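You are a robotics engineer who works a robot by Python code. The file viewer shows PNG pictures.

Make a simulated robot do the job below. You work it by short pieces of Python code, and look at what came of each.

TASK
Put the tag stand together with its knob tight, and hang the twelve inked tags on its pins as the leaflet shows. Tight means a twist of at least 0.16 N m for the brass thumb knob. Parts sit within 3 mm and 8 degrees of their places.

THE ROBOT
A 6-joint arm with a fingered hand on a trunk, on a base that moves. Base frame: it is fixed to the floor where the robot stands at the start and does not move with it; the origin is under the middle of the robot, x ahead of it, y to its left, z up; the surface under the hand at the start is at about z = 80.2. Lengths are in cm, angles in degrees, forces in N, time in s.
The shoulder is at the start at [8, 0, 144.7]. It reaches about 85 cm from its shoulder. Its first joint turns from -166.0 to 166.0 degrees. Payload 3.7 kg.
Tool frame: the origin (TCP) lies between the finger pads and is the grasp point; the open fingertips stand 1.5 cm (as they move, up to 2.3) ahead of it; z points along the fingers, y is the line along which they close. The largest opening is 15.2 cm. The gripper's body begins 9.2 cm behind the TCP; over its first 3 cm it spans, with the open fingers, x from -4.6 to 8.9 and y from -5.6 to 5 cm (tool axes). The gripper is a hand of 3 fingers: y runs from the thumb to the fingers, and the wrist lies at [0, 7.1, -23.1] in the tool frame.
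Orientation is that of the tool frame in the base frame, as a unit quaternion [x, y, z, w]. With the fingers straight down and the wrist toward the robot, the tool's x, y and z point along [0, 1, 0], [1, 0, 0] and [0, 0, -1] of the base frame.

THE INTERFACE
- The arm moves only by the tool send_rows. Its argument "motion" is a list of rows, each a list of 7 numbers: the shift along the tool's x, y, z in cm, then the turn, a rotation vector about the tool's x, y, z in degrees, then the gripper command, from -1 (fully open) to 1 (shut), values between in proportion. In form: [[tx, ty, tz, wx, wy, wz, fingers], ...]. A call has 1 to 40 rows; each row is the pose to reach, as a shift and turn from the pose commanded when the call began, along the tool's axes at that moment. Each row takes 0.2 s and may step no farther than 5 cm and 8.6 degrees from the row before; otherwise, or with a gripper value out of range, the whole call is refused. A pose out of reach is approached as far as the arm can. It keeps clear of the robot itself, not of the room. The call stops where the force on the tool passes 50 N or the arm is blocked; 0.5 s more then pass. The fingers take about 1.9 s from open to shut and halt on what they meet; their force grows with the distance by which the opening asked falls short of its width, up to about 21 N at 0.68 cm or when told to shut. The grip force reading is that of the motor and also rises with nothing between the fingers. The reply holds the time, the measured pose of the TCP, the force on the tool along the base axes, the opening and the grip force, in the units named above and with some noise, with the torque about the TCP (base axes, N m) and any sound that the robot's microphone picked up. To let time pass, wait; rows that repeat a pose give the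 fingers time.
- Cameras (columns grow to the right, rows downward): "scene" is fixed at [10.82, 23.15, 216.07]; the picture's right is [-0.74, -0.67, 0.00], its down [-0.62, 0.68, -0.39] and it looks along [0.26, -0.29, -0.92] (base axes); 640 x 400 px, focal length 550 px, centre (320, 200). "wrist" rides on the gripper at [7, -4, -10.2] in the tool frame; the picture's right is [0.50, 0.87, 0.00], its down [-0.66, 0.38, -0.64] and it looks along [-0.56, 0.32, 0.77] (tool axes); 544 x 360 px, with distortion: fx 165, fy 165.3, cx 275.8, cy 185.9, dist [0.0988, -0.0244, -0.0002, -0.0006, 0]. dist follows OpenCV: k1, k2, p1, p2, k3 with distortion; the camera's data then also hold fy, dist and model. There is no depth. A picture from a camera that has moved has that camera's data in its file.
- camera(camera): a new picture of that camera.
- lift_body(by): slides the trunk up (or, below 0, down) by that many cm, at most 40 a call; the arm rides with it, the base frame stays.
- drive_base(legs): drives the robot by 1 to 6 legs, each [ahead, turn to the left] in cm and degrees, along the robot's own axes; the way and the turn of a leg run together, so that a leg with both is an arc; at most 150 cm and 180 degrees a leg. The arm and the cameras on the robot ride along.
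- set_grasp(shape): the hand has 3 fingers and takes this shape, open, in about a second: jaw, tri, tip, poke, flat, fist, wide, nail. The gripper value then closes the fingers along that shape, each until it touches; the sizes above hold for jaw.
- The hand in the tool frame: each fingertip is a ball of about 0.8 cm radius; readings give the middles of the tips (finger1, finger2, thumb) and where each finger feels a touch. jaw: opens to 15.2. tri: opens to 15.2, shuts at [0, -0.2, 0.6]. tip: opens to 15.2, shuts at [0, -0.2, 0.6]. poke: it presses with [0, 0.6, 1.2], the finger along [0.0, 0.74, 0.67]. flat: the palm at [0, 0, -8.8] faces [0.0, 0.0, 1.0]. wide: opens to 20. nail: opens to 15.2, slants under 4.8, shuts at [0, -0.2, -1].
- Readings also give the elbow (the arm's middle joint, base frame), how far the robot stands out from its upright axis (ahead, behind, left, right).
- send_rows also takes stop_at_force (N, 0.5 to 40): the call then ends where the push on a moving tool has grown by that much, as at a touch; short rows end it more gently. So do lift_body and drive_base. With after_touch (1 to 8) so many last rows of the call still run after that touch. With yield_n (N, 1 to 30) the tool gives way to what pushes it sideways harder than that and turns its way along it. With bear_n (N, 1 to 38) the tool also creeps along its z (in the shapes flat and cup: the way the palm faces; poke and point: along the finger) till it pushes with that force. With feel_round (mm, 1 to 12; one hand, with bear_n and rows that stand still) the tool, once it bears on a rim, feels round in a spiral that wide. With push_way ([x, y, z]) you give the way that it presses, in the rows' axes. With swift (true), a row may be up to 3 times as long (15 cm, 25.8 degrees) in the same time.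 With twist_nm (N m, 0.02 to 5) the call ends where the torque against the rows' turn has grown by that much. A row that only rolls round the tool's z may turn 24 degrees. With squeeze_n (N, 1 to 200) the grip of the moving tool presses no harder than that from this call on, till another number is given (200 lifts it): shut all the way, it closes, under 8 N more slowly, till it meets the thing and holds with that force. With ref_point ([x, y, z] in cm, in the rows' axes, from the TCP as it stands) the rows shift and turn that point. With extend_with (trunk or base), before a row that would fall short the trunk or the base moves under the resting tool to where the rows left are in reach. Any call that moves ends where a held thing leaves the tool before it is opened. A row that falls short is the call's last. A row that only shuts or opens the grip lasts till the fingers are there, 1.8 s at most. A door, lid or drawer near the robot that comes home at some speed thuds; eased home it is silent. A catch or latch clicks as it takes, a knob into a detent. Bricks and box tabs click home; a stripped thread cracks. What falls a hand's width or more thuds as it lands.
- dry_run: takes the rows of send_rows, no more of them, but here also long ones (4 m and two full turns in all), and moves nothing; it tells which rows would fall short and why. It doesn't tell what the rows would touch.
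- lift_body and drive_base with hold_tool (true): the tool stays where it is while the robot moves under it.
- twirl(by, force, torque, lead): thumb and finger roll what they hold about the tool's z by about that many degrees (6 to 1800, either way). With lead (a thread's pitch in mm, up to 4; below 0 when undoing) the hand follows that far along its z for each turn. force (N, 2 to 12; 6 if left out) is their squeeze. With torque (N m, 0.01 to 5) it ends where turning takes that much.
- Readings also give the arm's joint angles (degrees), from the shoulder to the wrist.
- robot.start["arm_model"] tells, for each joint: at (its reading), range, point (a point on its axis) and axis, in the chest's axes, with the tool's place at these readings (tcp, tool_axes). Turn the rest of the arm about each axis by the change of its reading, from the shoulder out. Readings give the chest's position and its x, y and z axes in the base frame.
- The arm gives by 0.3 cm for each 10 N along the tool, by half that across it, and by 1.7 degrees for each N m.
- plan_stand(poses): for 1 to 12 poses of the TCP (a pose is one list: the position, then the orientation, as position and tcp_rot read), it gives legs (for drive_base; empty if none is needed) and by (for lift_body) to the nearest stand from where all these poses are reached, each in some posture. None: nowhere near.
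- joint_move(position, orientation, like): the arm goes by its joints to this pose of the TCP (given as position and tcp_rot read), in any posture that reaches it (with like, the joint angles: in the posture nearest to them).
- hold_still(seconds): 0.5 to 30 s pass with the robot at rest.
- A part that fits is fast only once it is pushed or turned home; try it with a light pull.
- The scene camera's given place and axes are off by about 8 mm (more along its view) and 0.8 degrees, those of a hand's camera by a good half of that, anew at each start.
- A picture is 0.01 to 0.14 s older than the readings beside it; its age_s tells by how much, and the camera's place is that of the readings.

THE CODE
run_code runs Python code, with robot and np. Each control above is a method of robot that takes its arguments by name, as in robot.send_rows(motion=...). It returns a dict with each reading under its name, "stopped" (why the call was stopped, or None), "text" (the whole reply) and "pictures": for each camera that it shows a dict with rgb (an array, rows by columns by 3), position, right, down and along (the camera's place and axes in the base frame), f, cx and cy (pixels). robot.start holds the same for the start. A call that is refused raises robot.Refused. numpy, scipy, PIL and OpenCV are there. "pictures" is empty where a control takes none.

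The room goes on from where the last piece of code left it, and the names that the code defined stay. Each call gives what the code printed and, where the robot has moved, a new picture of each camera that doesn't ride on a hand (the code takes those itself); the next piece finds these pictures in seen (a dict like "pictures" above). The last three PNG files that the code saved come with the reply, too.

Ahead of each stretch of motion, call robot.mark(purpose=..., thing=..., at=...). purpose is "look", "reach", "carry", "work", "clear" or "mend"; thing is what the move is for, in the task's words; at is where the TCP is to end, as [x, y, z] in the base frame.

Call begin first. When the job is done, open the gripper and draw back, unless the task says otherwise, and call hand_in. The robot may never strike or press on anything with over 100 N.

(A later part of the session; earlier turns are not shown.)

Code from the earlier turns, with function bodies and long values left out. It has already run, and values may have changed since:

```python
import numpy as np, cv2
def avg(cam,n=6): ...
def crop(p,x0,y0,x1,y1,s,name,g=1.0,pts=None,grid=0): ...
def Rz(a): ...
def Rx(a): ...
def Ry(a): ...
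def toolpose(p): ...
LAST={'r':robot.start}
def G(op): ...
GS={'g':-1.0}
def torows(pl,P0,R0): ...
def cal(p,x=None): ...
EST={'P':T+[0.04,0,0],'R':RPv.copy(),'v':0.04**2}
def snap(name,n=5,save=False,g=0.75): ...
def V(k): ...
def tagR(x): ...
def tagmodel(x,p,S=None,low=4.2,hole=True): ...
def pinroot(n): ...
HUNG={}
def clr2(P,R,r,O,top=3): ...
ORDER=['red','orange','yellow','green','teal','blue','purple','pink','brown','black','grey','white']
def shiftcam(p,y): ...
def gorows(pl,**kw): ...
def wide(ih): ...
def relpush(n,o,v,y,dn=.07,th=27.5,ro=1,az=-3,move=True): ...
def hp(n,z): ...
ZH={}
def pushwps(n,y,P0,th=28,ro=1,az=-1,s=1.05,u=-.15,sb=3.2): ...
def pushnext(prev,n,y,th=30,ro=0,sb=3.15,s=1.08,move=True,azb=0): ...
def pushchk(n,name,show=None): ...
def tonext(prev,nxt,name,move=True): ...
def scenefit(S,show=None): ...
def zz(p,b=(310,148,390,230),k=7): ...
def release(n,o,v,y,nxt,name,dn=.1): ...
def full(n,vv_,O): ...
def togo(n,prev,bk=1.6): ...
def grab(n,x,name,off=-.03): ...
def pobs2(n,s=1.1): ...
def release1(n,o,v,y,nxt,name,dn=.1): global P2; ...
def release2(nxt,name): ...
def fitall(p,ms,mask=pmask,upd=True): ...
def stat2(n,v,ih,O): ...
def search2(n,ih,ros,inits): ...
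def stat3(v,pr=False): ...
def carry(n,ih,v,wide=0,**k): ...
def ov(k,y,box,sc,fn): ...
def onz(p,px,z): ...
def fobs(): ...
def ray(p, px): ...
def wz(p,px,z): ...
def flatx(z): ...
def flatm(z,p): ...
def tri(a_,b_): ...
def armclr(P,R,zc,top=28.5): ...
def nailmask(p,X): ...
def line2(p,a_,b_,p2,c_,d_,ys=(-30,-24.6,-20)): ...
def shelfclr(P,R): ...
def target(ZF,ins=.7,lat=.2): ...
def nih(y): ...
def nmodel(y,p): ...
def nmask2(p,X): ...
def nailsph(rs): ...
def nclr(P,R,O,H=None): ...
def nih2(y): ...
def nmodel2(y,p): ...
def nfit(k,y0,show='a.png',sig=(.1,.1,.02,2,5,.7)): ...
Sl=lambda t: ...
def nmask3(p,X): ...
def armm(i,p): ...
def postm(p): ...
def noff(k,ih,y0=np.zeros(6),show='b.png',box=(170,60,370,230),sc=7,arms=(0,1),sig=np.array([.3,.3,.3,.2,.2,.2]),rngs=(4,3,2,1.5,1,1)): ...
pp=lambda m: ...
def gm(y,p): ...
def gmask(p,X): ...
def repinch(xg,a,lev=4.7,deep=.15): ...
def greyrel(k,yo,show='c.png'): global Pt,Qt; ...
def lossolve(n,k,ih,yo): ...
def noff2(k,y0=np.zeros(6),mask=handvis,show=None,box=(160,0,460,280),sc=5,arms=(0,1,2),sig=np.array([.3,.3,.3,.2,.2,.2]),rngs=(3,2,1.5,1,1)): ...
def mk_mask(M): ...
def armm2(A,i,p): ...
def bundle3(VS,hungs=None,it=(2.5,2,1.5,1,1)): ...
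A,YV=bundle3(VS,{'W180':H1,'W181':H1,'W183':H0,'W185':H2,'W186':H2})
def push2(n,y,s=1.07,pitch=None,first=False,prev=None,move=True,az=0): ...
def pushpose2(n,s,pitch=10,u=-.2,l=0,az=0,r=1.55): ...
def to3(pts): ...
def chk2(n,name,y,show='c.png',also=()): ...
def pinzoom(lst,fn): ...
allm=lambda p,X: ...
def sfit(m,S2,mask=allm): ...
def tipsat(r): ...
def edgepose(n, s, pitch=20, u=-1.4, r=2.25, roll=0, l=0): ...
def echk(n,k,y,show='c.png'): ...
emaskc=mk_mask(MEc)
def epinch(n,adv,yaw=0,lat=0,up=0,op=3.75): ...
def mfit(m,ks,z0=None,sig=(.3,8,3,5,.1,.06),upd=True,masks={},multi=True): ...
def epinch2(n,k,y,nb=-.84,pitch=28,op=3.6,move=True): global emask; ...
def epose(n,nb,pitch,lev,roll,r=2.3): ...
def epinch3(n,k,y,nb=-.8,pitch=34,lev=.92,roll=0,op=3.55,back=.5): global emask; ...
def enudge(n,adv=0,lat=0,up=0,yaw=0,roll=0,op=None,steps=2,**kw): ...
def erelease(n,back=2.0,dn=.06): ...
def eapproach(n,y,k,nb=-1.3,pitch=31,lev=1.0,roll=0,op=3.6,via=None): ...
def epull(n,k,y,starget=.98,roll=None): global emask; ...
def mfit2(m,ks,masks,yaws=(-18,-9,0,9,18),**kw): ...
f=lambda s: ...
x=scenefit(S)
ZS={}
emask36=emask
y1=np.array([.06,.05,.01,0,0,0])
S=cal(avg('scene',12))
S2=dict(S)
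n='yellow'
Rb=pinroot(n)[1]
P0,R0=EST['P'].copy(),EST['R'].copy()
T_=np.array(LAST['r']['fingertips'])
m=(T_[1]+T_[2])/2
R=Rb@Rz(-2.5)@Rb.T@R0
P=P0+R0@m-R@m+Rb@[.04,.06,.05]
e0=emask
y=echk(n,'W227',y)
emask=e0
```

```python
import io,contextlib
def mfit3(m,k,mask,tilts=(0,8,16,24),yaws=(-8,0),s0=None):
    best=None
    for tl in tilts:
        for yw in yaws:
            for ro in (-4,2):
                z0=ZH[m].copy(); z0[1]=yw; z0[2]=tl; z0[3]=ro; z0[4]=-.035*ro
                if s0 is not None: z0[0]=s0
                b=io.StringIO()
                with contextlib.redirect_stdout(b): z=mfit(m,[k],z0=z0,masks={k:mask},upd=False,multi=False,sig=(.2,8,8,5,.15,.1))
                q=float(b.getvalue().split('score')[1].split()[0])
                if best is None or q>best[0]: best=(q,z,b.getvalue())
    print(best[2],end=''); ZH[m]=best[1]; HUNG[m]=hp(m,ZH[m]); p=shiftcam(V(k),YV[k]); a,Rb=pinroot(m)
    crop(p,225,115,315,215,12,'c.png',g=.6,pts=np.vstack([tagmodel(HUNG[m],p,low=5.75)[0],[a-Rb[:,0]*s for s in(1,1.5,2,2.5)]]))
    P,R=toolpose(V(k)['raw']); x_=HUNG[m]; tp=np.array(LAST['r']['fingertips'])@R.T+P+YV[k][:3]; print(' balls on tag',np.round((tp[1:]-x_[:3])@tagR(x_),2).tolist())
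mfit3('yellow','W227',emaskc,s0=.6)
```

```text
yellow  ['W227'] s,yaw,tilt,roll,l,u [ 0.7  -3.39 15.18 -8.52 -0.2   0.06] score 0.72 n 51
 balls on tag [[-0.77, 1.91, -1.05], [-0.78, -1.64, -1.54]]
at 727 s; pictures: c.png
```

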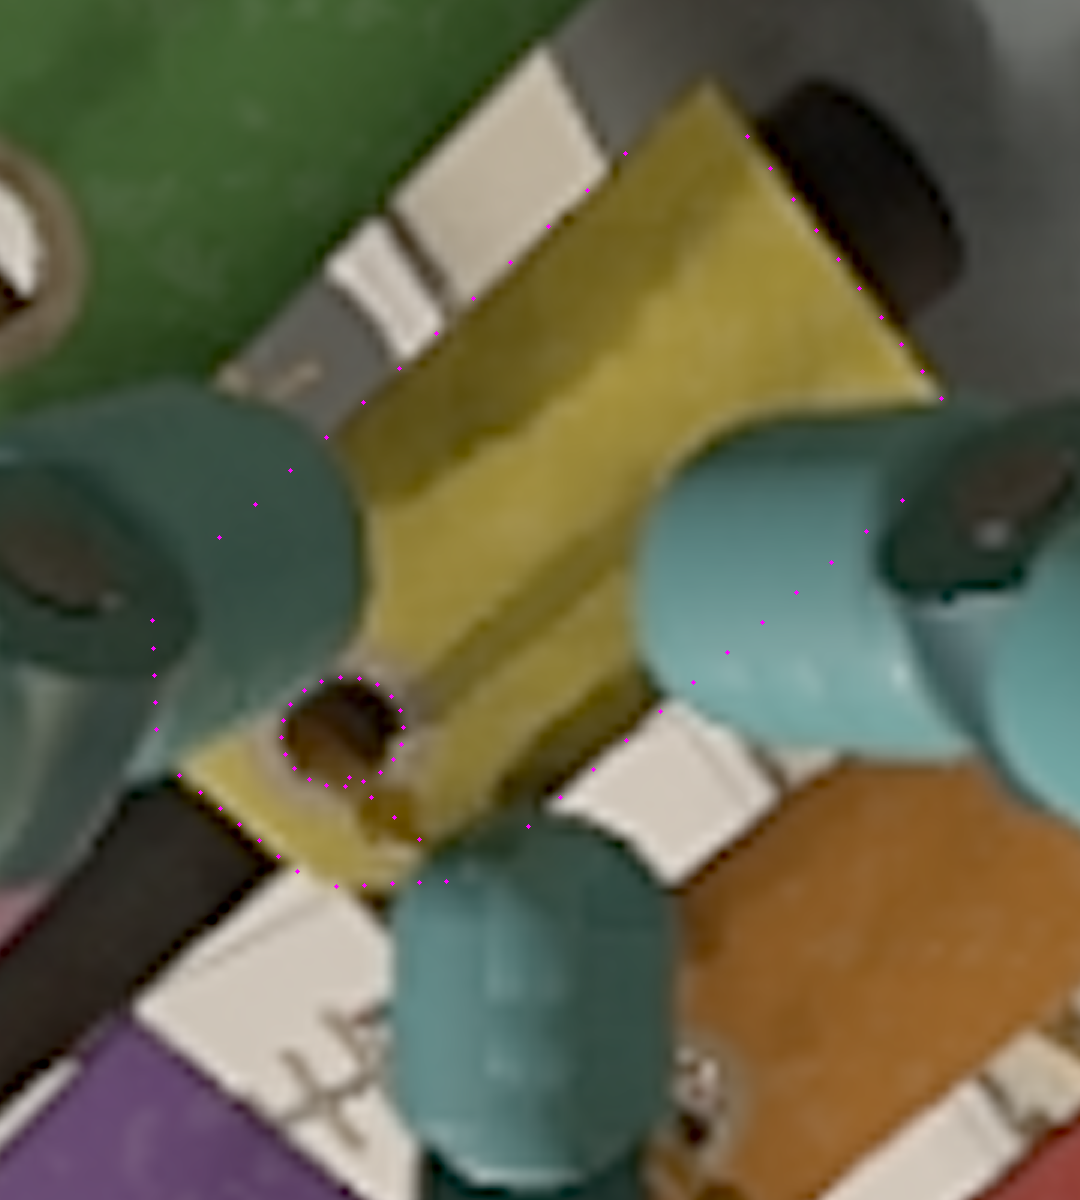

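```python
n='yellow'; z=ZH[n].copy(); a,Rb=pinroot(n); P0=EST['P'].copy(); R0=EST['R'].copy(); top_=a+Rb@[-z[0],z[4],.16+z[5]]-y[:3]; pl=[]; D=1.06-z[0]
for t,up in [(.05,.06),(.4,.1),(.75,.1),(1,.08),(1,.0)]:
    Q=Rb@Rz(-z[1]*t*.8)@Ry(-z[2]*t*.75)@Rx(5*t)@Rb.T; pl.append((top_+Q@(P0-top_)+Rb@[-D*t,.25*t,up],Q@R0,GS['g']))
O=fobs(); O.pop(n); print([clr2(P+y[:3],R,2.1,O,2) for P,R,g in pl]); t=robot.dry_run(motion=torows(pl,P0,R0))['text']; print(t)
if 'every row is in reach' in t:
    robot.mark(purpose='work',thing='yellow tag',at=[float(t) for t in pl[-1][0]]); gorows(pl); snap('W228',6)
    y=YV['W228']=noff2('W228',y,mask=emaskc,sig=np.array([.12,.12,.1,.15,.15,.15]),rngs=(2,1.5,1,1)); mfit3(n,'W228',emaskc,tilts=(0,6,12),yaws=(0,),s0=1.05)
    S=cal(avg('scene',12)); S2=dict(S); S2['position']=S['position']-np.array([x[0],x[1],0])
    ZH['teal'][0]=.48
    for m in ['red','orange','yellow','green','teal']: ZS[m]=sfit(m,S2)
    crop(S2,318,172,388,236,16,'s.png',g=.8)
```

```text
[[(0.1, 'orange/f2'), (0.16, 'green/thumb')], [(0.18, 'orange/f2'), (0.24, 'green/thumb')], [(0.21, 'orange/f2'), (0.31, 'green/thumb')], [(0.24, 'orange/f2'), (0.38, 'green/thumb')], [(0.23, 'orange/f2'), (0.38, 'green/thumb')]]
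every row is in reach
fingertips at the last pose, as now bent (base frame): [[37.6, -21.3, 86.7], [38.7, -20.2, 89.4], [38.2, -23.5, 89.2]]
stopped None | P [ 37.65 -21.62  88.53] inn [ 0.01  0.01 -0.04] [-0.03 -0.33 -0.02] F [-1.0, -0.6, -0.2] M [0.01, 0.0, 0.02] op 2.63 gf 2.9 q [111, 20, 118, 30, -54, -140] chest [-3.69, 14.21, 107.05]
   fingertips: [[1.5, 0.93, 0.43], [-1.52, 0.87, 0.51], [0.01, -2.07, 0.59]] | touch: [-, [-1.85, 0.7, 1.4], [-0.49, -2.2, 1.57]]
W228 true-EST [0.13 0.02 0.03 0.03 0.   0.03] n 138 med 0.35 sd [0.02 0.01 0.01]
yellow  ['W228'] s,yaw,tilt,roll,l,u [ 0.92 -0.47  4.84 -3.65  0.13  0.04] score 0.71 n 50
 balls on tag [[-0.84, 1.7, -1.17], [-0.71, -1.59, -1.59]]
red fit [ 1.006  1.436  0.332  4.426 -0.16  -0.05 ] n [50] med 0.09 inl 0.92
orange fit [ 0.811  5.228  0.351  5.175 -0.214 -0.048] n [48] med 0.09 inl 0.96
yellow fit [ 0.779 -1.982  0.46  -3.445  0.129 -0.05 ] n [44] med 0.2 inl 0.64
green fit [ 0.66  -7.422  0.182 -6.082  0.201 -0.049] n [45] med 0.27 inl 0.67
teal fit [ 0.351 -0.979 -0.101  2.377 -0.074 -0.052] n [34] med 0.2 inl 0.79
at 728 s; pictures: scene, c.png, s.png
```

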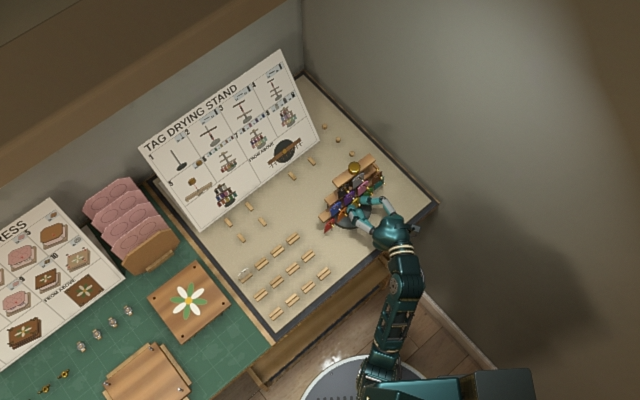

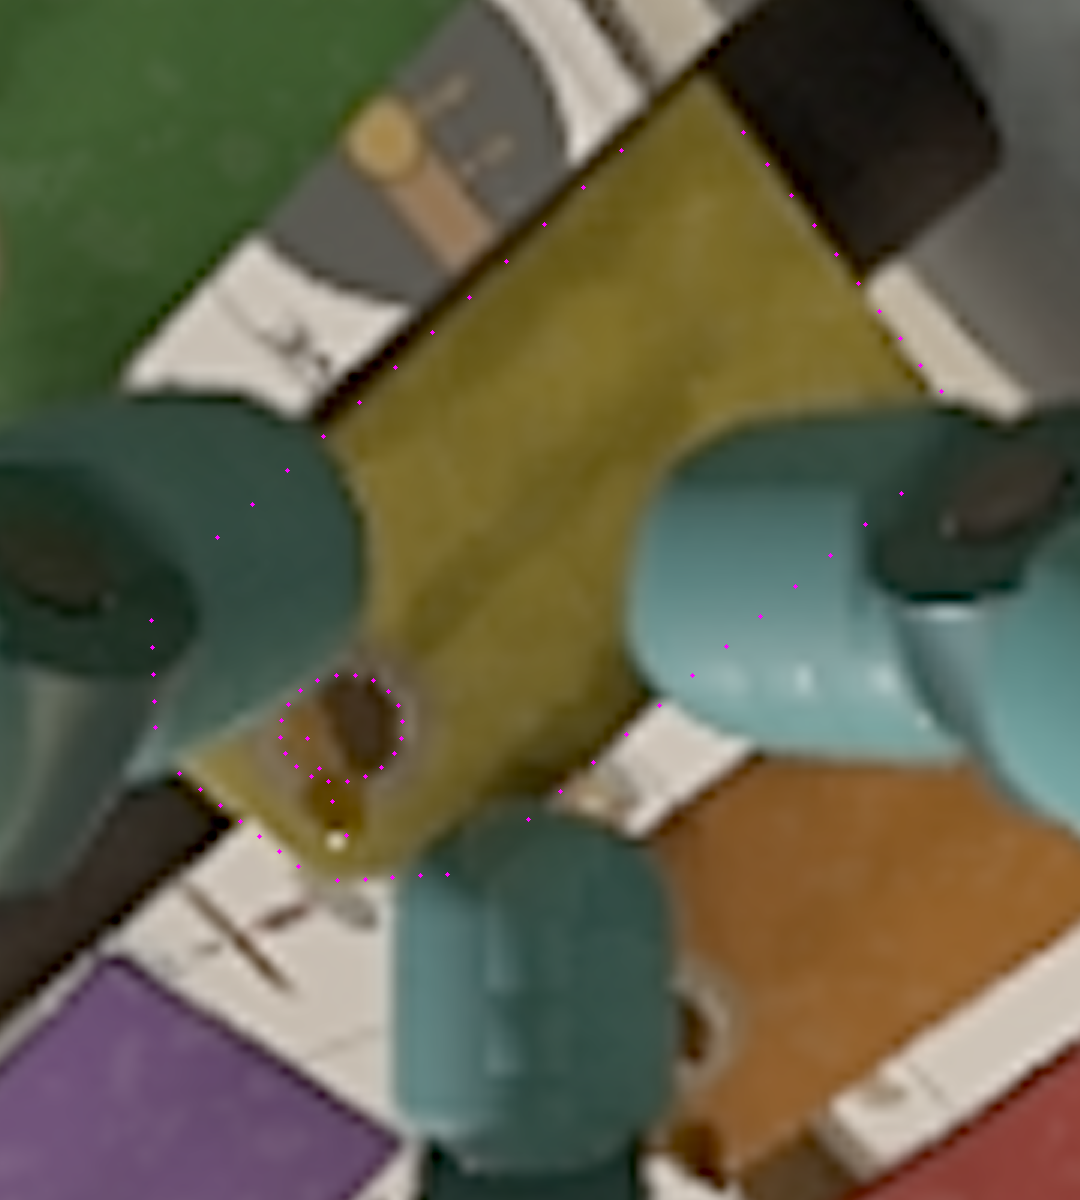

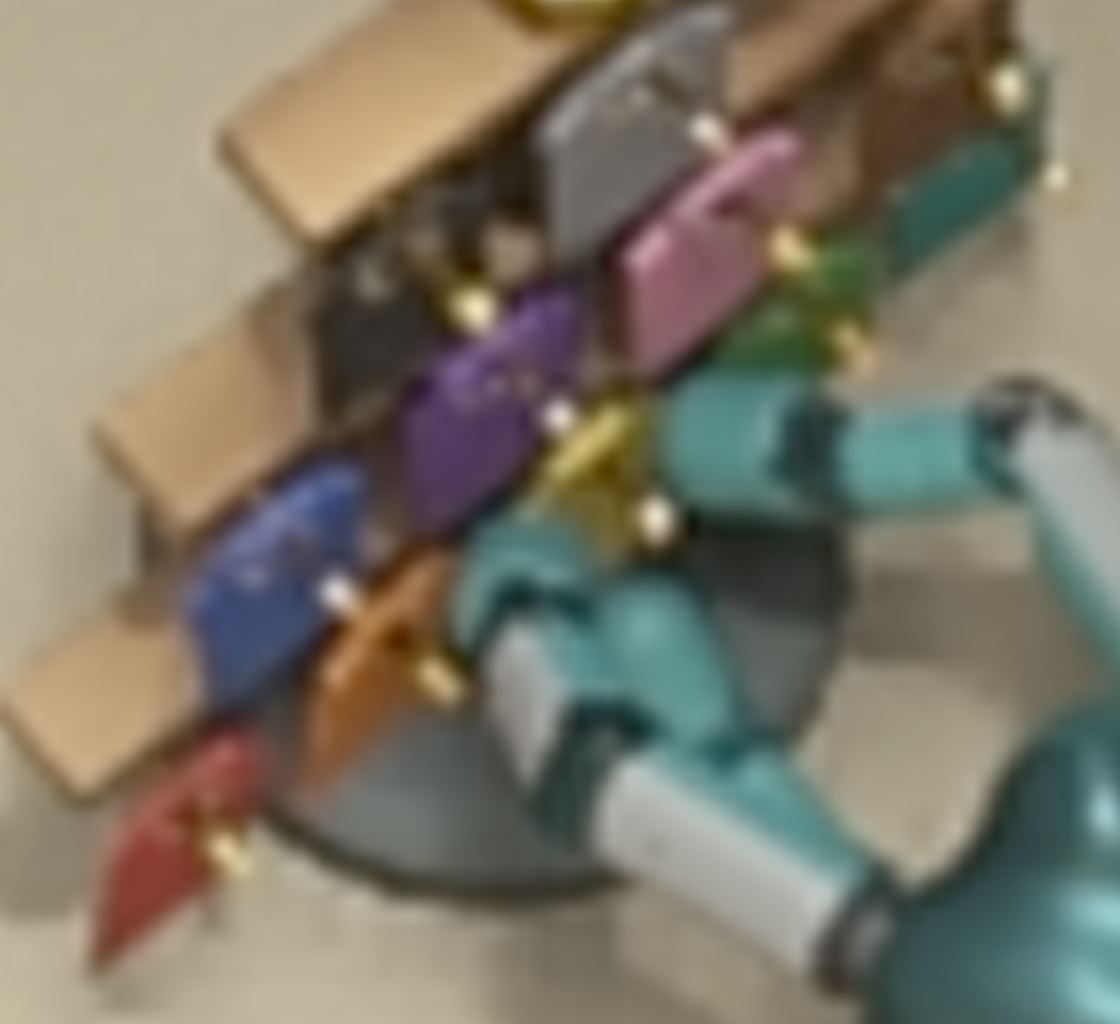

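```python
S=cal(avg('scene',16)); x=scenefit(S); S2=dict(S); S2['position']=S['position']-np.array([x[0],x[1],0])
for m in ('teal','green','orange'): ZH[m]=ZS[m].copy(); HUNG[m]=hp(m,ZH[m])
for m in ORDER[:11]: ZS[m]=sfit(m,S2)
print(LAST['r']['text'])
p=shiftcam(V('W228'),y); crop(p,60,0,400,340,4,'c.png',g=.65,pts=np.vstack([tagmodel(HUNG[m],p,low=5.75)[0] for m in ['green','teal','orange','red']]+[[pinroot(m)[0]-pinroot(m)[1][:,0]*s for s in(0,1,2,2.5)] for m in ORDER]))
for m in ['teal','green','orange','red']: mfit(m,['W228'],masks={'W228':emaskc},upd=False)
```

```text
fit [ 0.011 -0.08   1.074  0.743  0.187] n [292] med 0.32 inl 0.66
yaws [-9.79 -9.42 -8.23]
red fit [ 0.999  1.441  0.333  4.435 -0.16  -0.05 ] n [50] med 0.11 inl 0.94
orange fit [ 0.805  5.247  0.298  4.703 -0.196 -0.048] n [48] med 0.1 inl 0.94
yellow fit [ 0.771 -1.943  0.445 -3.43   0.13  -0.05 ] n [44] med 0.2 inl 0.64
green fit [ 0.616 -9.847 -0.075 -5.769  0.229 -0.052] n [39] med 0.32 inl 0.54
teal fit [ 0.361 -0.764 -0.255  2.295 -0.07  -0.053] n [32] med 0.18 inl 0.84
blue fit [ 0.938  1.719  1.278 -3.155  0.104 -0.05 ] n [51] med 0.16 inl 0.92
purple fit [ 0.783  1.502  0.82  -5.165  0.172 -0.05 ] n [50] med 0.12 inl 0.8
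pink fit [ 0.773  0.584  0.699 -4.711  0.176 -0.053] n [51] med 0.07 inl 0.96
brown fit [ 0.87   0.065  0.293 -5.24   0.201 -0.052] n [49] med 0.24 inl 0.71
black fit [ 0.868  1.637  1.054 -2.157  0.093 -0.051] n [48] med 0.22 inl 0.83
grey fit [ 0.707 -1.221  0.711 -6.215  0.162 -0.044] n [50] med 0.11 inl 0.84
time_s: 728.2
position: [37.68, -21.61, 88.52]
tcp_rot: [-0.119, 0.809, -0.154, 0.555]
contact_force: [-1.0, -0.6, -0.2]
moment: [0.01, 0.0, 0.02]
opening: 2.63
grasp_force: 2.9
shape: tip
fingertips: [[1.5, 0.93, 0.43], [-1.52, 0.87, 0.51], [0.01, -2.07, 0.59]]
touch: [-, [-1.85, 0.7, 1.4], [-0.49, -2.2, 1.57]]
joint angles: [111.4, 20.5, 0.0, 118.4, 29.6, -53.7, -139.6]
elbow: [8.41, 5.46, 76.24]
joints allow a turn about the tool's z of: [80.0, -20.0]
trunk travel left (down, up): [-43.0, 41.0]
robot x, y, heading: [-3.39, 14.27, 45.0]
stands out: [26.8, 26.8, 30.4, 57.4]
chest position: [-3.69, 14.21, 107.05]
chest axes: [[0.7095, 0.7047, 0.0001], [-0.7047, 0.7095, 0.0001], [0.0, -0.0001, 1.0]]
teal    ['W228'] s,yaw,tilt,roll,l,u [ 0.22 -0.82  6.43 -4.96  0.25 -0.03] score 0.62 n 59
green   ['W228'] s,yaw,tilt,roll,l,u [ 0.76 -9.28  1.72 -5.74  0.25 -0.06] score 0.64 n 65
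orange  ['W228'] s,yaw,tilt,roll,l,u [ 0.81  6.42  1.78  3.28 -0.16  0.04] score 0.75 n 24
red     ['W228'] s,yaw,tilt,roll,l,u [ 0.79  0.91  1.28  4.1   0.07 -0.  ] score 0.62 n 71
at 728 s; pictures: c.png
```

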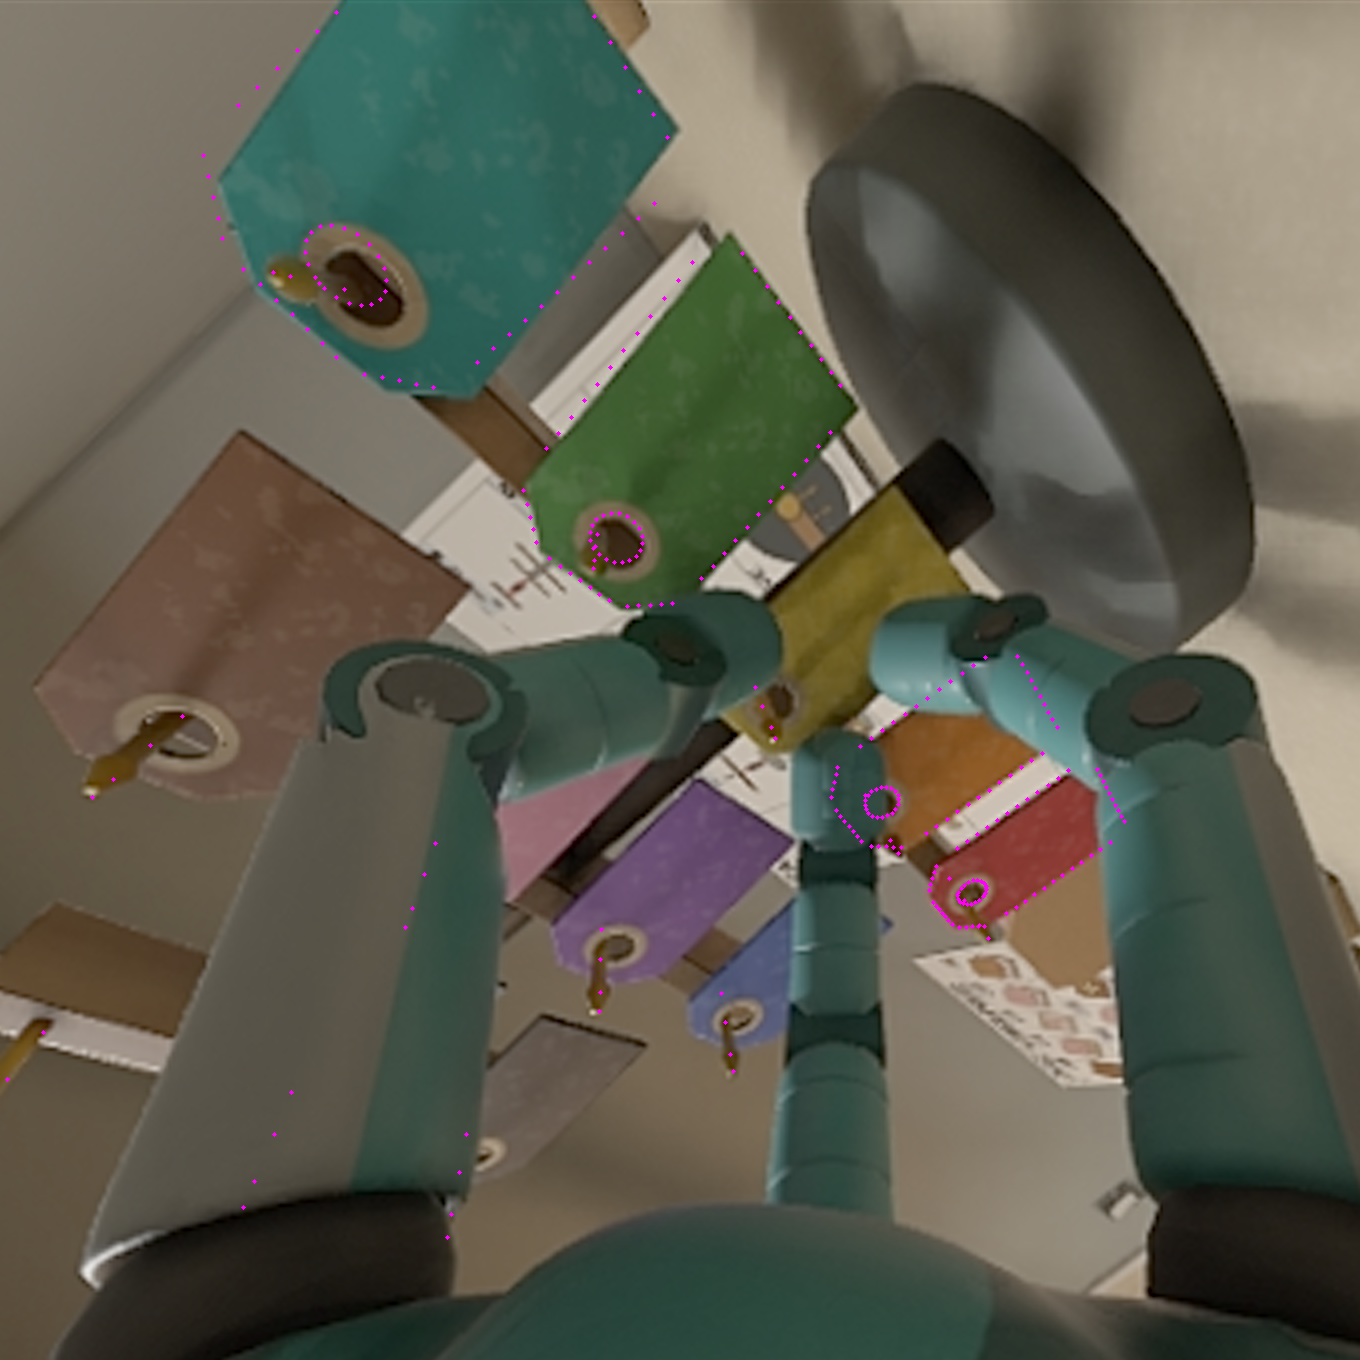

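```python
n='yellow'; Rb=pinroot(n)[1]; P0=EST['P'].copy(); R0=EST['R'].copy(); g=GS['g']
pl=[(P0+Rb@[-d,.03,u],R0,g) for d,u in [(.05,.08),(.22,.1),(.4,.08),(.42,0)]]; Pe=pl[-1][0]
pl+=[(Pe+Rb@[0,0,-.08],R0,g),(Pe+Rb@[-.02,0,-.08],R0,G(3.5)),(Pe+Rb@[-.06,0,-.08],R0,G(3.5)),(Pe+Rb@[-.25,0,-.06],R0,G(3.5)),(Pe+Rb@[-.6,0,0],R0,G(3.5)),(Pe+Rb@[-1.2,0,0],R0,G(3.5)),(Pe+Rb@[-1.9,0,0],R0,G(3.5))]
t=robot.dry_run(motion=torows(pl,P0,R0))['text']; print(t)
def sall(ms=ORDER[:5],show=True):
    global S2
    S=cal(avg('scene',12)); S2=dict(S); S2['position']=S['position']-np.array([x[0],x[1],0])
    for m in ms: ZS[m]=sfit(m,S2)
    if show: crop(S2,318,160,392,236,14,'s.png',g=.8)
if 'every row is in reach' in t:
    robot.mark(purpose='work',thing='yellow tag',at=[float(t) for t in Pe]); gorows(pl); snap('W229',6); emask=emask36
    ZH[n]=np.array([1.25,0,0,-4,.14,-.04]); HUNG[n]=hp(n,ZH[n])
    y=YV['W229']=noff2('W229',y,mask=emask,sig=np.array([.12,.12,.1,.15,.15,.15]),rngs=(2,1.5,1,1))
    for m in ['teal','green','yellow','orange']: mfit2(m,['W229'],{'W229':emask},yaws=(-9,0,9))
    sall()
    p=shiftcam(V('W229'),y); crop(p,130,20,380,270,5,'c.png',g=.65,pts=np.vstack([tagmodel(HUNG[m],p,low=5.75)[0] for m in ORDER[:5]]))
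```

```text
every row is in reach
fingertips at the last pose, as now bent (base frame): [[35.2, -20.9, 86.8], [36.4, -19.8, 89.4], [36.0, -23.2, 89.1]]
stopped None | P [ 35.38 -21.2   88.55] inn [0.05 0.14 0.08] [-0.14 -0.13 -0.04] F [0.4, 0.1, -0.4] M [-0.03, 0.02, 0.02] op 3.48 gf 0.0 q [115, 19, 121, 33, -56, -141] chest [-3.7, 14.22, 107.05]
   fingertips: [[2.2, 1.26, 0.59], [-2.14, 1.25, 0.6], [-0.02, -2.57, 0.55]]
W229 true-EST [ 0.17  0.09  0.06  0.06 -0.04  0.06] n 136 med 0.32 sd [0.03 0.02 0.01]
teal    ['W229'] s,yaw,tilt,roll,l,u [ 0.16  1.64  5.02 -4.63  0.27 -0.05] score 0.64 n 64
green   ['W229'] s,yaw,tilt,roll,l,u [ 0.7  -8.92  1.17 -5.44  0.27 -0.05] score 0.62 n 71
yellow  ['W229'] s,yaw,tilt,roll,l,u [ 1.67 -4.38  1.34 -6.03  0.13  0.01] score 0.65 n 52
orange  ['W229'] s,yaw,tilt,roll,l,u [0.42 9.79 4.08 3.05 0.06 0.08] score 0.62 n 29
red fit [ 0.999  2.072  0.174  4.461 -0.16  -0.05 ] n [45] med 0.11 inl 0.87
orange fit [ 0.778  8.608  0.31   3.503 -0.083 -0.053] n [46] med 0.08 inl 0.91
yellow fit [ 1.268  3.611  0.519 -5.697  0.215 -0.05 ] n [51] med 0.15 inl 0.9
green fit [ 0.749 -5.894 -0.171 -5.581  0.198 -0.051] n [40] med 0.12 inl 0.82
teal fit [ 0.303 -0.499 -0.164 -4.524  0.167 -0.051] n [31] med 0.11 inl 0.87
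at 731 s; pictures: scene, s.png, c.png
```

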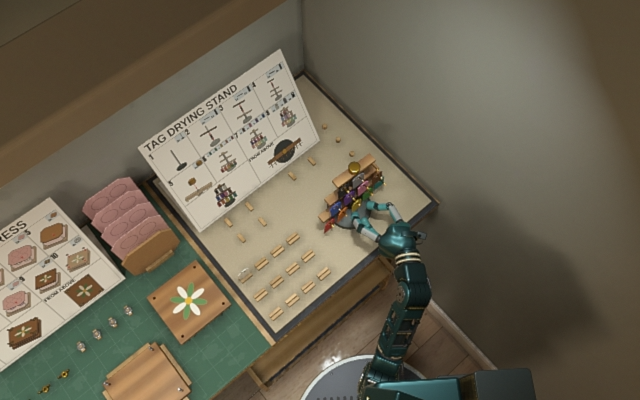

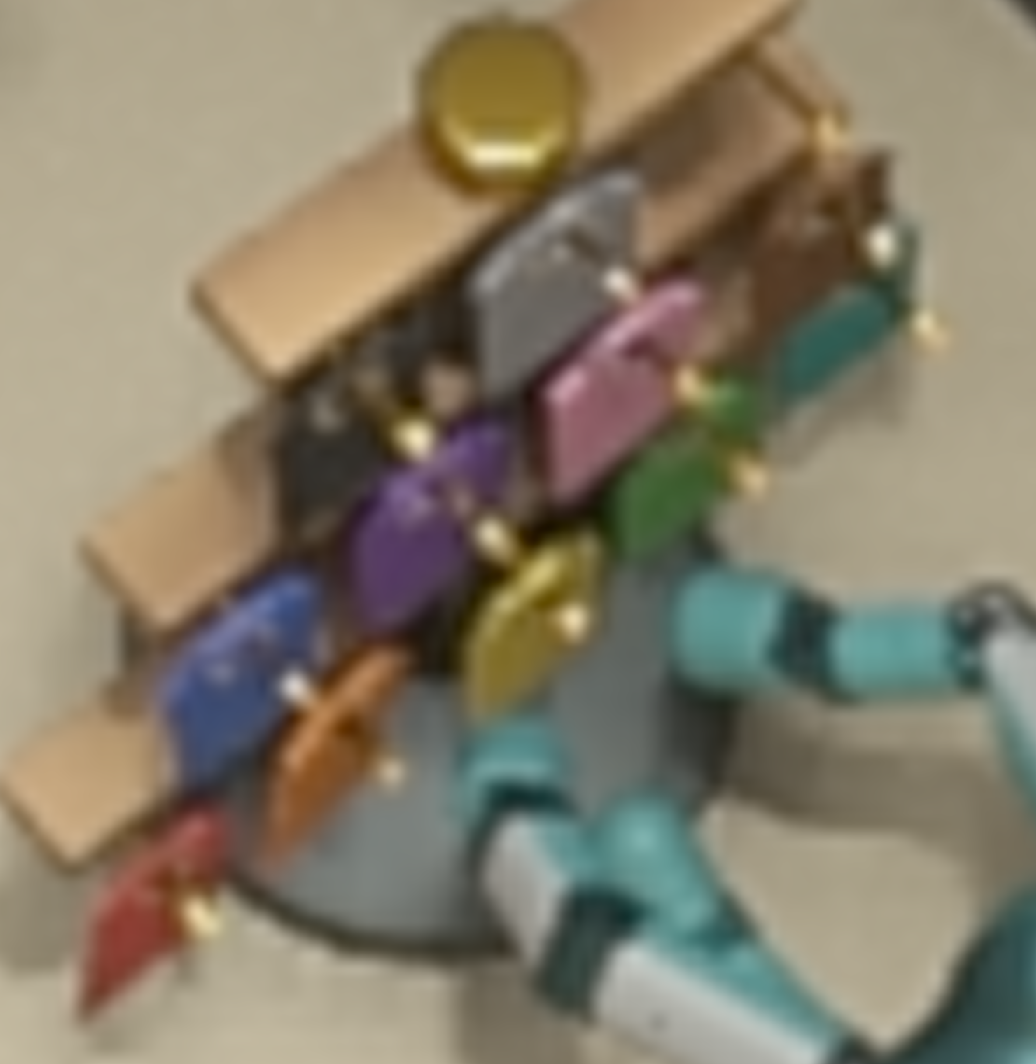

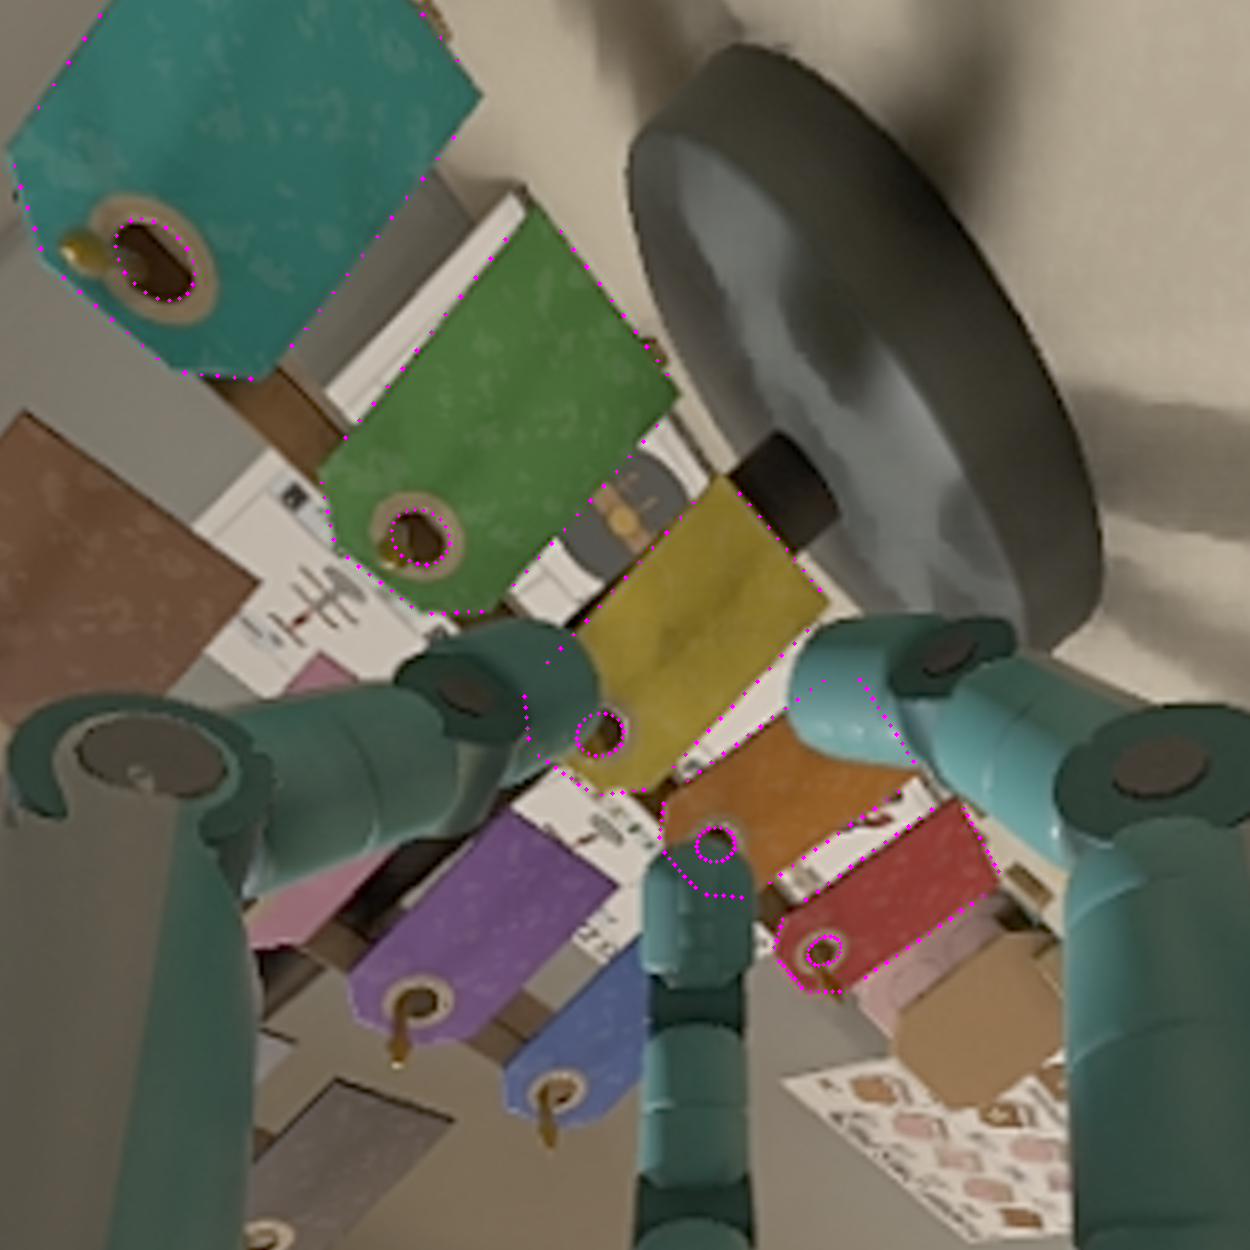

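```python
ZH['teal']=np.array([.28,0,0,-4.6,.2,-.04]); ZH['green']=np.array([.73,-7,0,-5.6,.22,-.04]); ZH['yellow']=np.array([1.32,1,0,-5.8,.2,-.04]); ZH['orange']=np.array([.78,9,0,3.5,-.1,-.04])
for m in ('yellow','teal','green','orange'): HUNG[m]=hp(m,ZH[m])
P0,R0=EST['P'].copy(),EST['R'].copy(); y1=np.array([.08,.04,.04,0,.05,0])
y=eapproach('teal',y1,'W230',nb=-1.5,pitch=31,op=3.5)
print(LAST['r']['fingertips']); sall()
```

```text
teal 11 (0.17, 'green/f2') (0.17, 'green/f2')
stopped None | P [ 36.05 -30.43  88.6 ] inn [-0.02  0.08 -0.07] [-0.03  0.28  0.15] F [0.0, 0.1, -0.1] M [-0.02, 0.02, 0.01] op 3.48 gf 0.1 q [116, 35, 101, 35, -59, -155] chest [-3.69, 14.21, 107.05]
   fingertips: [[2.2, 1.26, 0.59], [-2.14, 1.25, 0.6], [-0.02, -2.57, 0.55]]
W230 true-EST [ 0.16 -0.04 -0.01 -0.09  0.04 -0.07] n 145 med 0.34 sd [0.04 0.02 0.01]
teal    ['W230'] s,yaw,tilt,roll,l,u [ 0.34 -4.29 -0.48 -5.5   0.23 -0.01] score 0.73 n 60
 balls on tag (n,left,up) [[-1.52, 2.01, -0.97], [-1.19, -2.34, -1.3]]
[[2.2, 1.26, 0.59], [-2.14, 1.25, 0.6], [-0.02, -2.57, 0.55]]
red fit [ 1.     2.1    0.153  4.44  -0.157 -0.05 ] n [48] med 0.14 inl 0.88
orange fit [ 0.785  8.138  0.322  3.853 -0.101 -0.053] n [49] med 0.1 inl 0.9
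yellow fit [ 1.291  3.361  0.474 -5.256  0.215 -0.052] n [51] med 0.13 inl 0.94
green fit [ 0.684 -9.852  0.086 -6.704  0.172 -0.046] n [44] med 0.14 inl 0.8
teal fit [ 0.112 -9.81  -0.116 -4.545  0.227 -0.056] n [34] med 0.15 inl 0.71
at 733 s; pictures: scene, c.png, s.png
```

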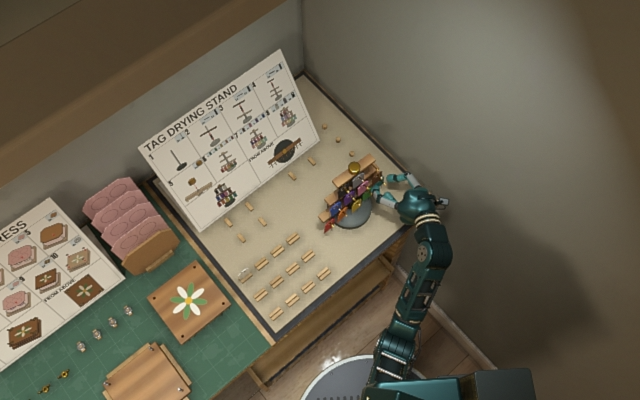

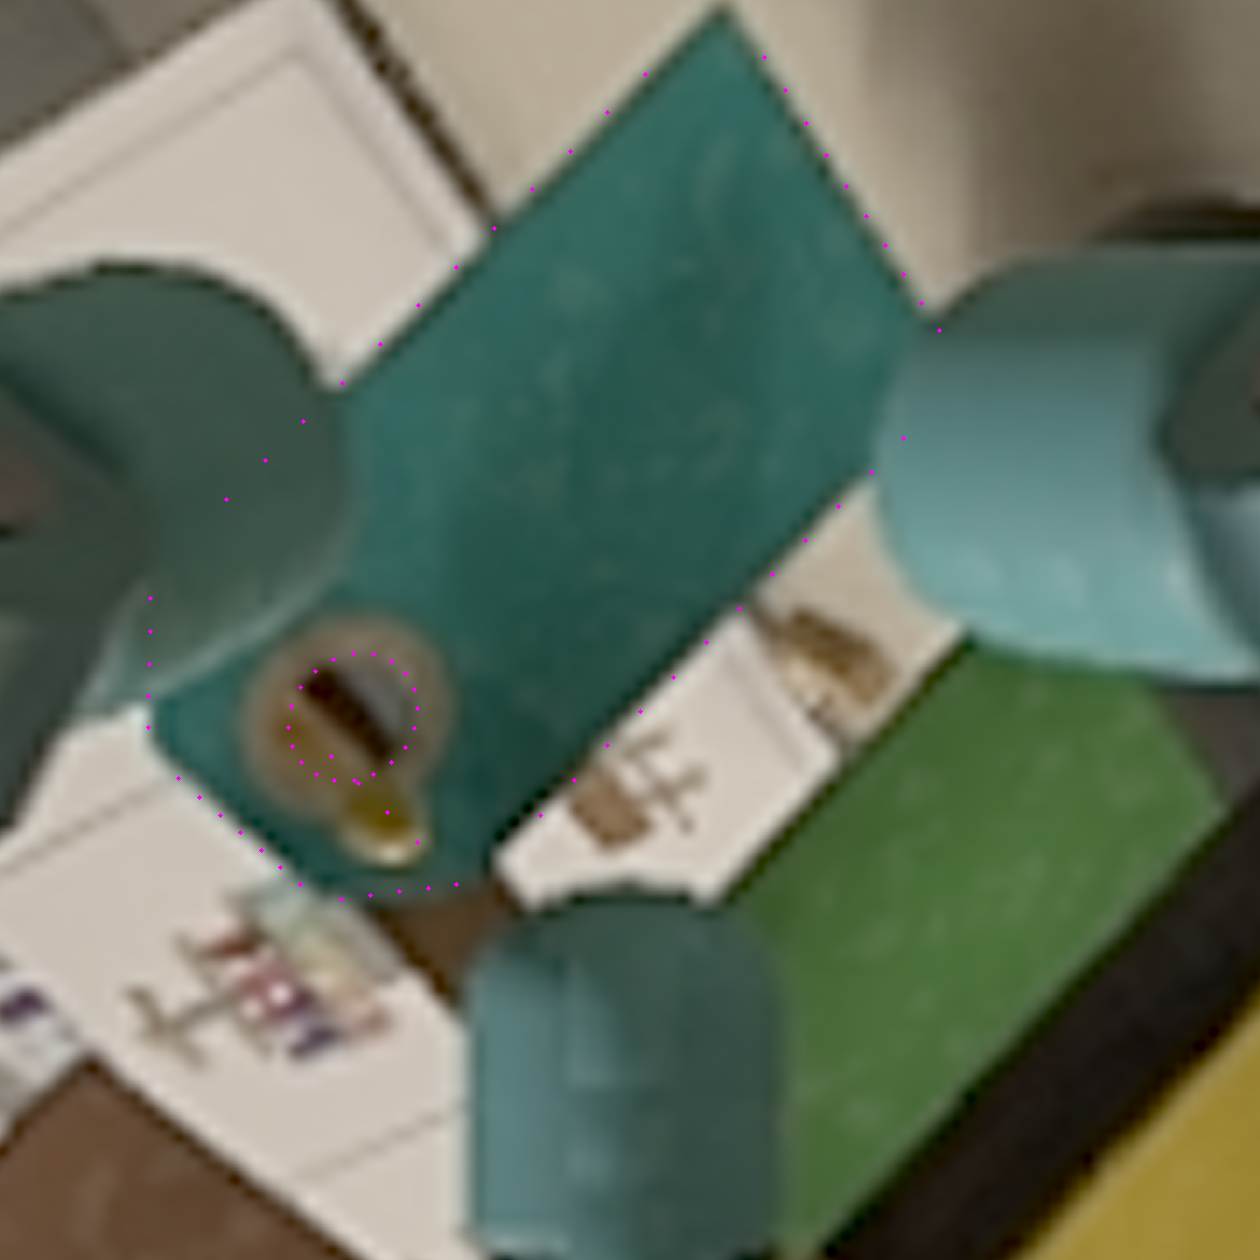

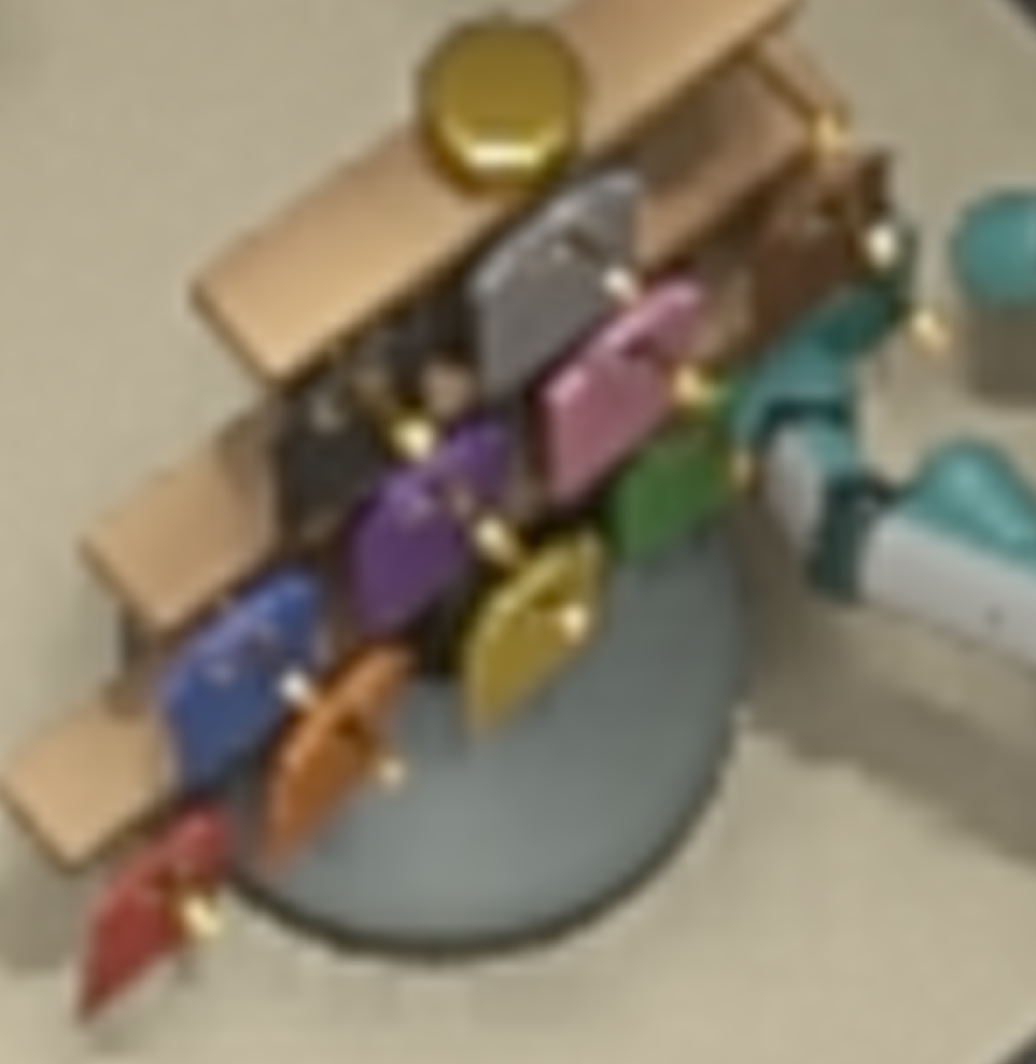

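```python
n='teal'; Rb=pinroot(n)[1]; P0=EST['P'].copy(); R0=EST['R'].copy(); T_=np.array(LAST['r']['fingertips']); m=(T_[1]+T_[2])/2
R=Rb@Rz(-2.0)@Rb.T@R0; P=P0+R0@m-R@m+Rb@[.62,.1,0]; O=fobs(); O.pop(n); cl=clr2(P+y[:3],R,2.55,O,5); print(cl)
if all(v>.15 for v,k_ in cl if k_.split('/')[0] in('pins','stand','foot','wall','table')):
    robot.mark(purpose='mend',thing='teal tag',at=[float(t) for t in P]); enudge(n,adv=.62,lat=.1,yaw=-2,steps=4); snap('W231',6); y=echk(n,'W231',y); mfit2('green',['W231'],{'W231':emask},yaws=(-9,0,9))
```

```text
[(-0.52, 'green/f2'), (-0.03, 'pins/f2'), (0.17, 'brown/f2'), (0.19, 'stand/f2'), (0.68, 'pink/f2')]
at 733 s; pictures: none, as the robot has not moved
```

```python
def var(adv,lat,up,yaw,roll,pit):
    R=Rb@Rz(yaw)@Rx(roll)@Ry(pit)@Rb.T@R0; return P0+R0@m-R@m+Rb@[adv,lat,up],R
xt=HUNG['teal']
for v in [(.62,.1,0,-2,0,0),(.62,0,.1,-2,0,0),(.62,0,.1,-2,0,4),(.62,0,0,-2,4,3),(.62,0,.1,-2,3,4),(.62,0,.1,0,3,4),(.62,0,.1,-2,0,7)]:
    P,R=var(*v); print(v,clr2(P+y[:3],R,2.55,O,4),np.round(((T_[1:]@R.T+P+y[:3])-xt[:3])@tagR(xt),2).tolist())
```

```text
(0.62, 0.1, 0, -2, 0, 0) [(-0.52, 'green/f2'), (-0.03, 'pins/f2'), (0.17, 'brown/f2'), (0.19, 'stand/f2')] [[-0.84, 2.16, -0.96], [-0.66, -2.2, -1.29]]
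(0.62, 0, 0.1, -2, 0, 0) [(-0.45, 'green/f2'), (0.09, 'brown/f2'), (0.11, 'pins/f2'), (0.19, 'stand/f2')] [[-0.83, 2.05, -0.87], [-0.65, -2.3, -1.2]]
(0.62, 0, 0.1, -2, 0, 4) [(-0.47, 'green/f2'), (-0.04, 'brown/f2'), (0.19, 'pins/f2'), (0.19, 'stand/f2')] [[-0.83, 2.05, -0.87], [-0.65, -2.3, -1.2]]
(0.62, 0, 0, -2, 4, 3) [(-0.39, 'green/f2'), (-0.11, 'brown/f2'), (0.19, 'stand/f2'), (0.36, 'pins/f2')] [[-0.83, 2.04, -0.82], [-0.65, -2.28, -1.45]]
(0.62, 0, 0.1, -2, 3, 4) [(-0.37, 'green/f2'), (-0.16, 'brown/f2'), (0.19, 'stand/f2'), (0.4, 'pins/f2')] [[-0.83, 2.04, -0.76], [-0.65, -2.29, -1.31]]
(0.62, 0, 0.1, 0, 3, 4) [(-0.33, 'green/f2'), (-0.05, 'brown/f2'), (0.27, 'stand/f2'), (0.36, 'pins/f2')] [[-0.91, 2.03, -0.76], [-0.57, -2.29, -1.31]]
(0.62, 0, 0.1, -2, 0, 7) [(-0.48, 'green/f2'), (-0.14, 'brown/f2'), (0.19, 'stand/f2'), (0.23, 'pins/f2')] [[-0.83, 2.05, -0.87], [-0.65, -2.3, -1.2]]
at 733 s; pictures: none, as the robot has not moved
```

```python
P,R=var(.62,.02,0,-2,2.5,1); print(clr2(P+y[:3],R,2.55,O,4))
pl=[(*var(.62*t,.02*t,0,-2*min(1,2*t),2.5*min(1,2*t),1*t),GS['g']) for t in (.35,.62,.84,1)]
robot.mark(purpose='mend',thing='teal tag',at=[float(t) for t in P]); gorows(pl); snap('W231',6); y=echk(n,'W231',y); mfit2('green',['W231'],{'W231':emask},yaws=(-9,0,9))
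```

```text
[(-0.44, 'green/f2'), (0.02, 'brown/f2'), (0.18, 'pins/f2'), (0.19, 'stand/f2')]
stopped None | P [ 36.68 -30.52  88.64] inn [ 0.04 -0.23  0.04] [ 0.15 -0.39 -0.1 ] F [0.3, -0.8, -0.5] M [0.04, -0.03, 0.0] op 3.48 gf 0.0 q [115, 36, 101, 30, -60, -150] chest [-3.69, 14.2, 107.05]
   fingertips: [[2.2, 1.26, 0.59], [-2.14, 1.25, 0.6], [-0.02, -2.57, 0.55]]
W231 true-EST [ 0.11 -0.06  0.07 -0.03 -0.04 -0.07] n 144 med 0.3 sd [0.03 0.02 0.01]
teal    ['W231'] s,yaw,tilt,roll,l,u [ 0.35 -3.87 -0.38 -5.25  0.21 -0.02] score 0.68 n 57
 balls on tag (n,left,up) [[-0.81, 1.95, -0.78], [-0.67, -2.38, -1.29]]
green   ['W231'] s,yaw,tilt,roll,l,u [ 0.98  7.02 -0.45 -4.98  0.02  0.03] score 0.78 n 34
at 735 s; pictures: scene, c.png
```

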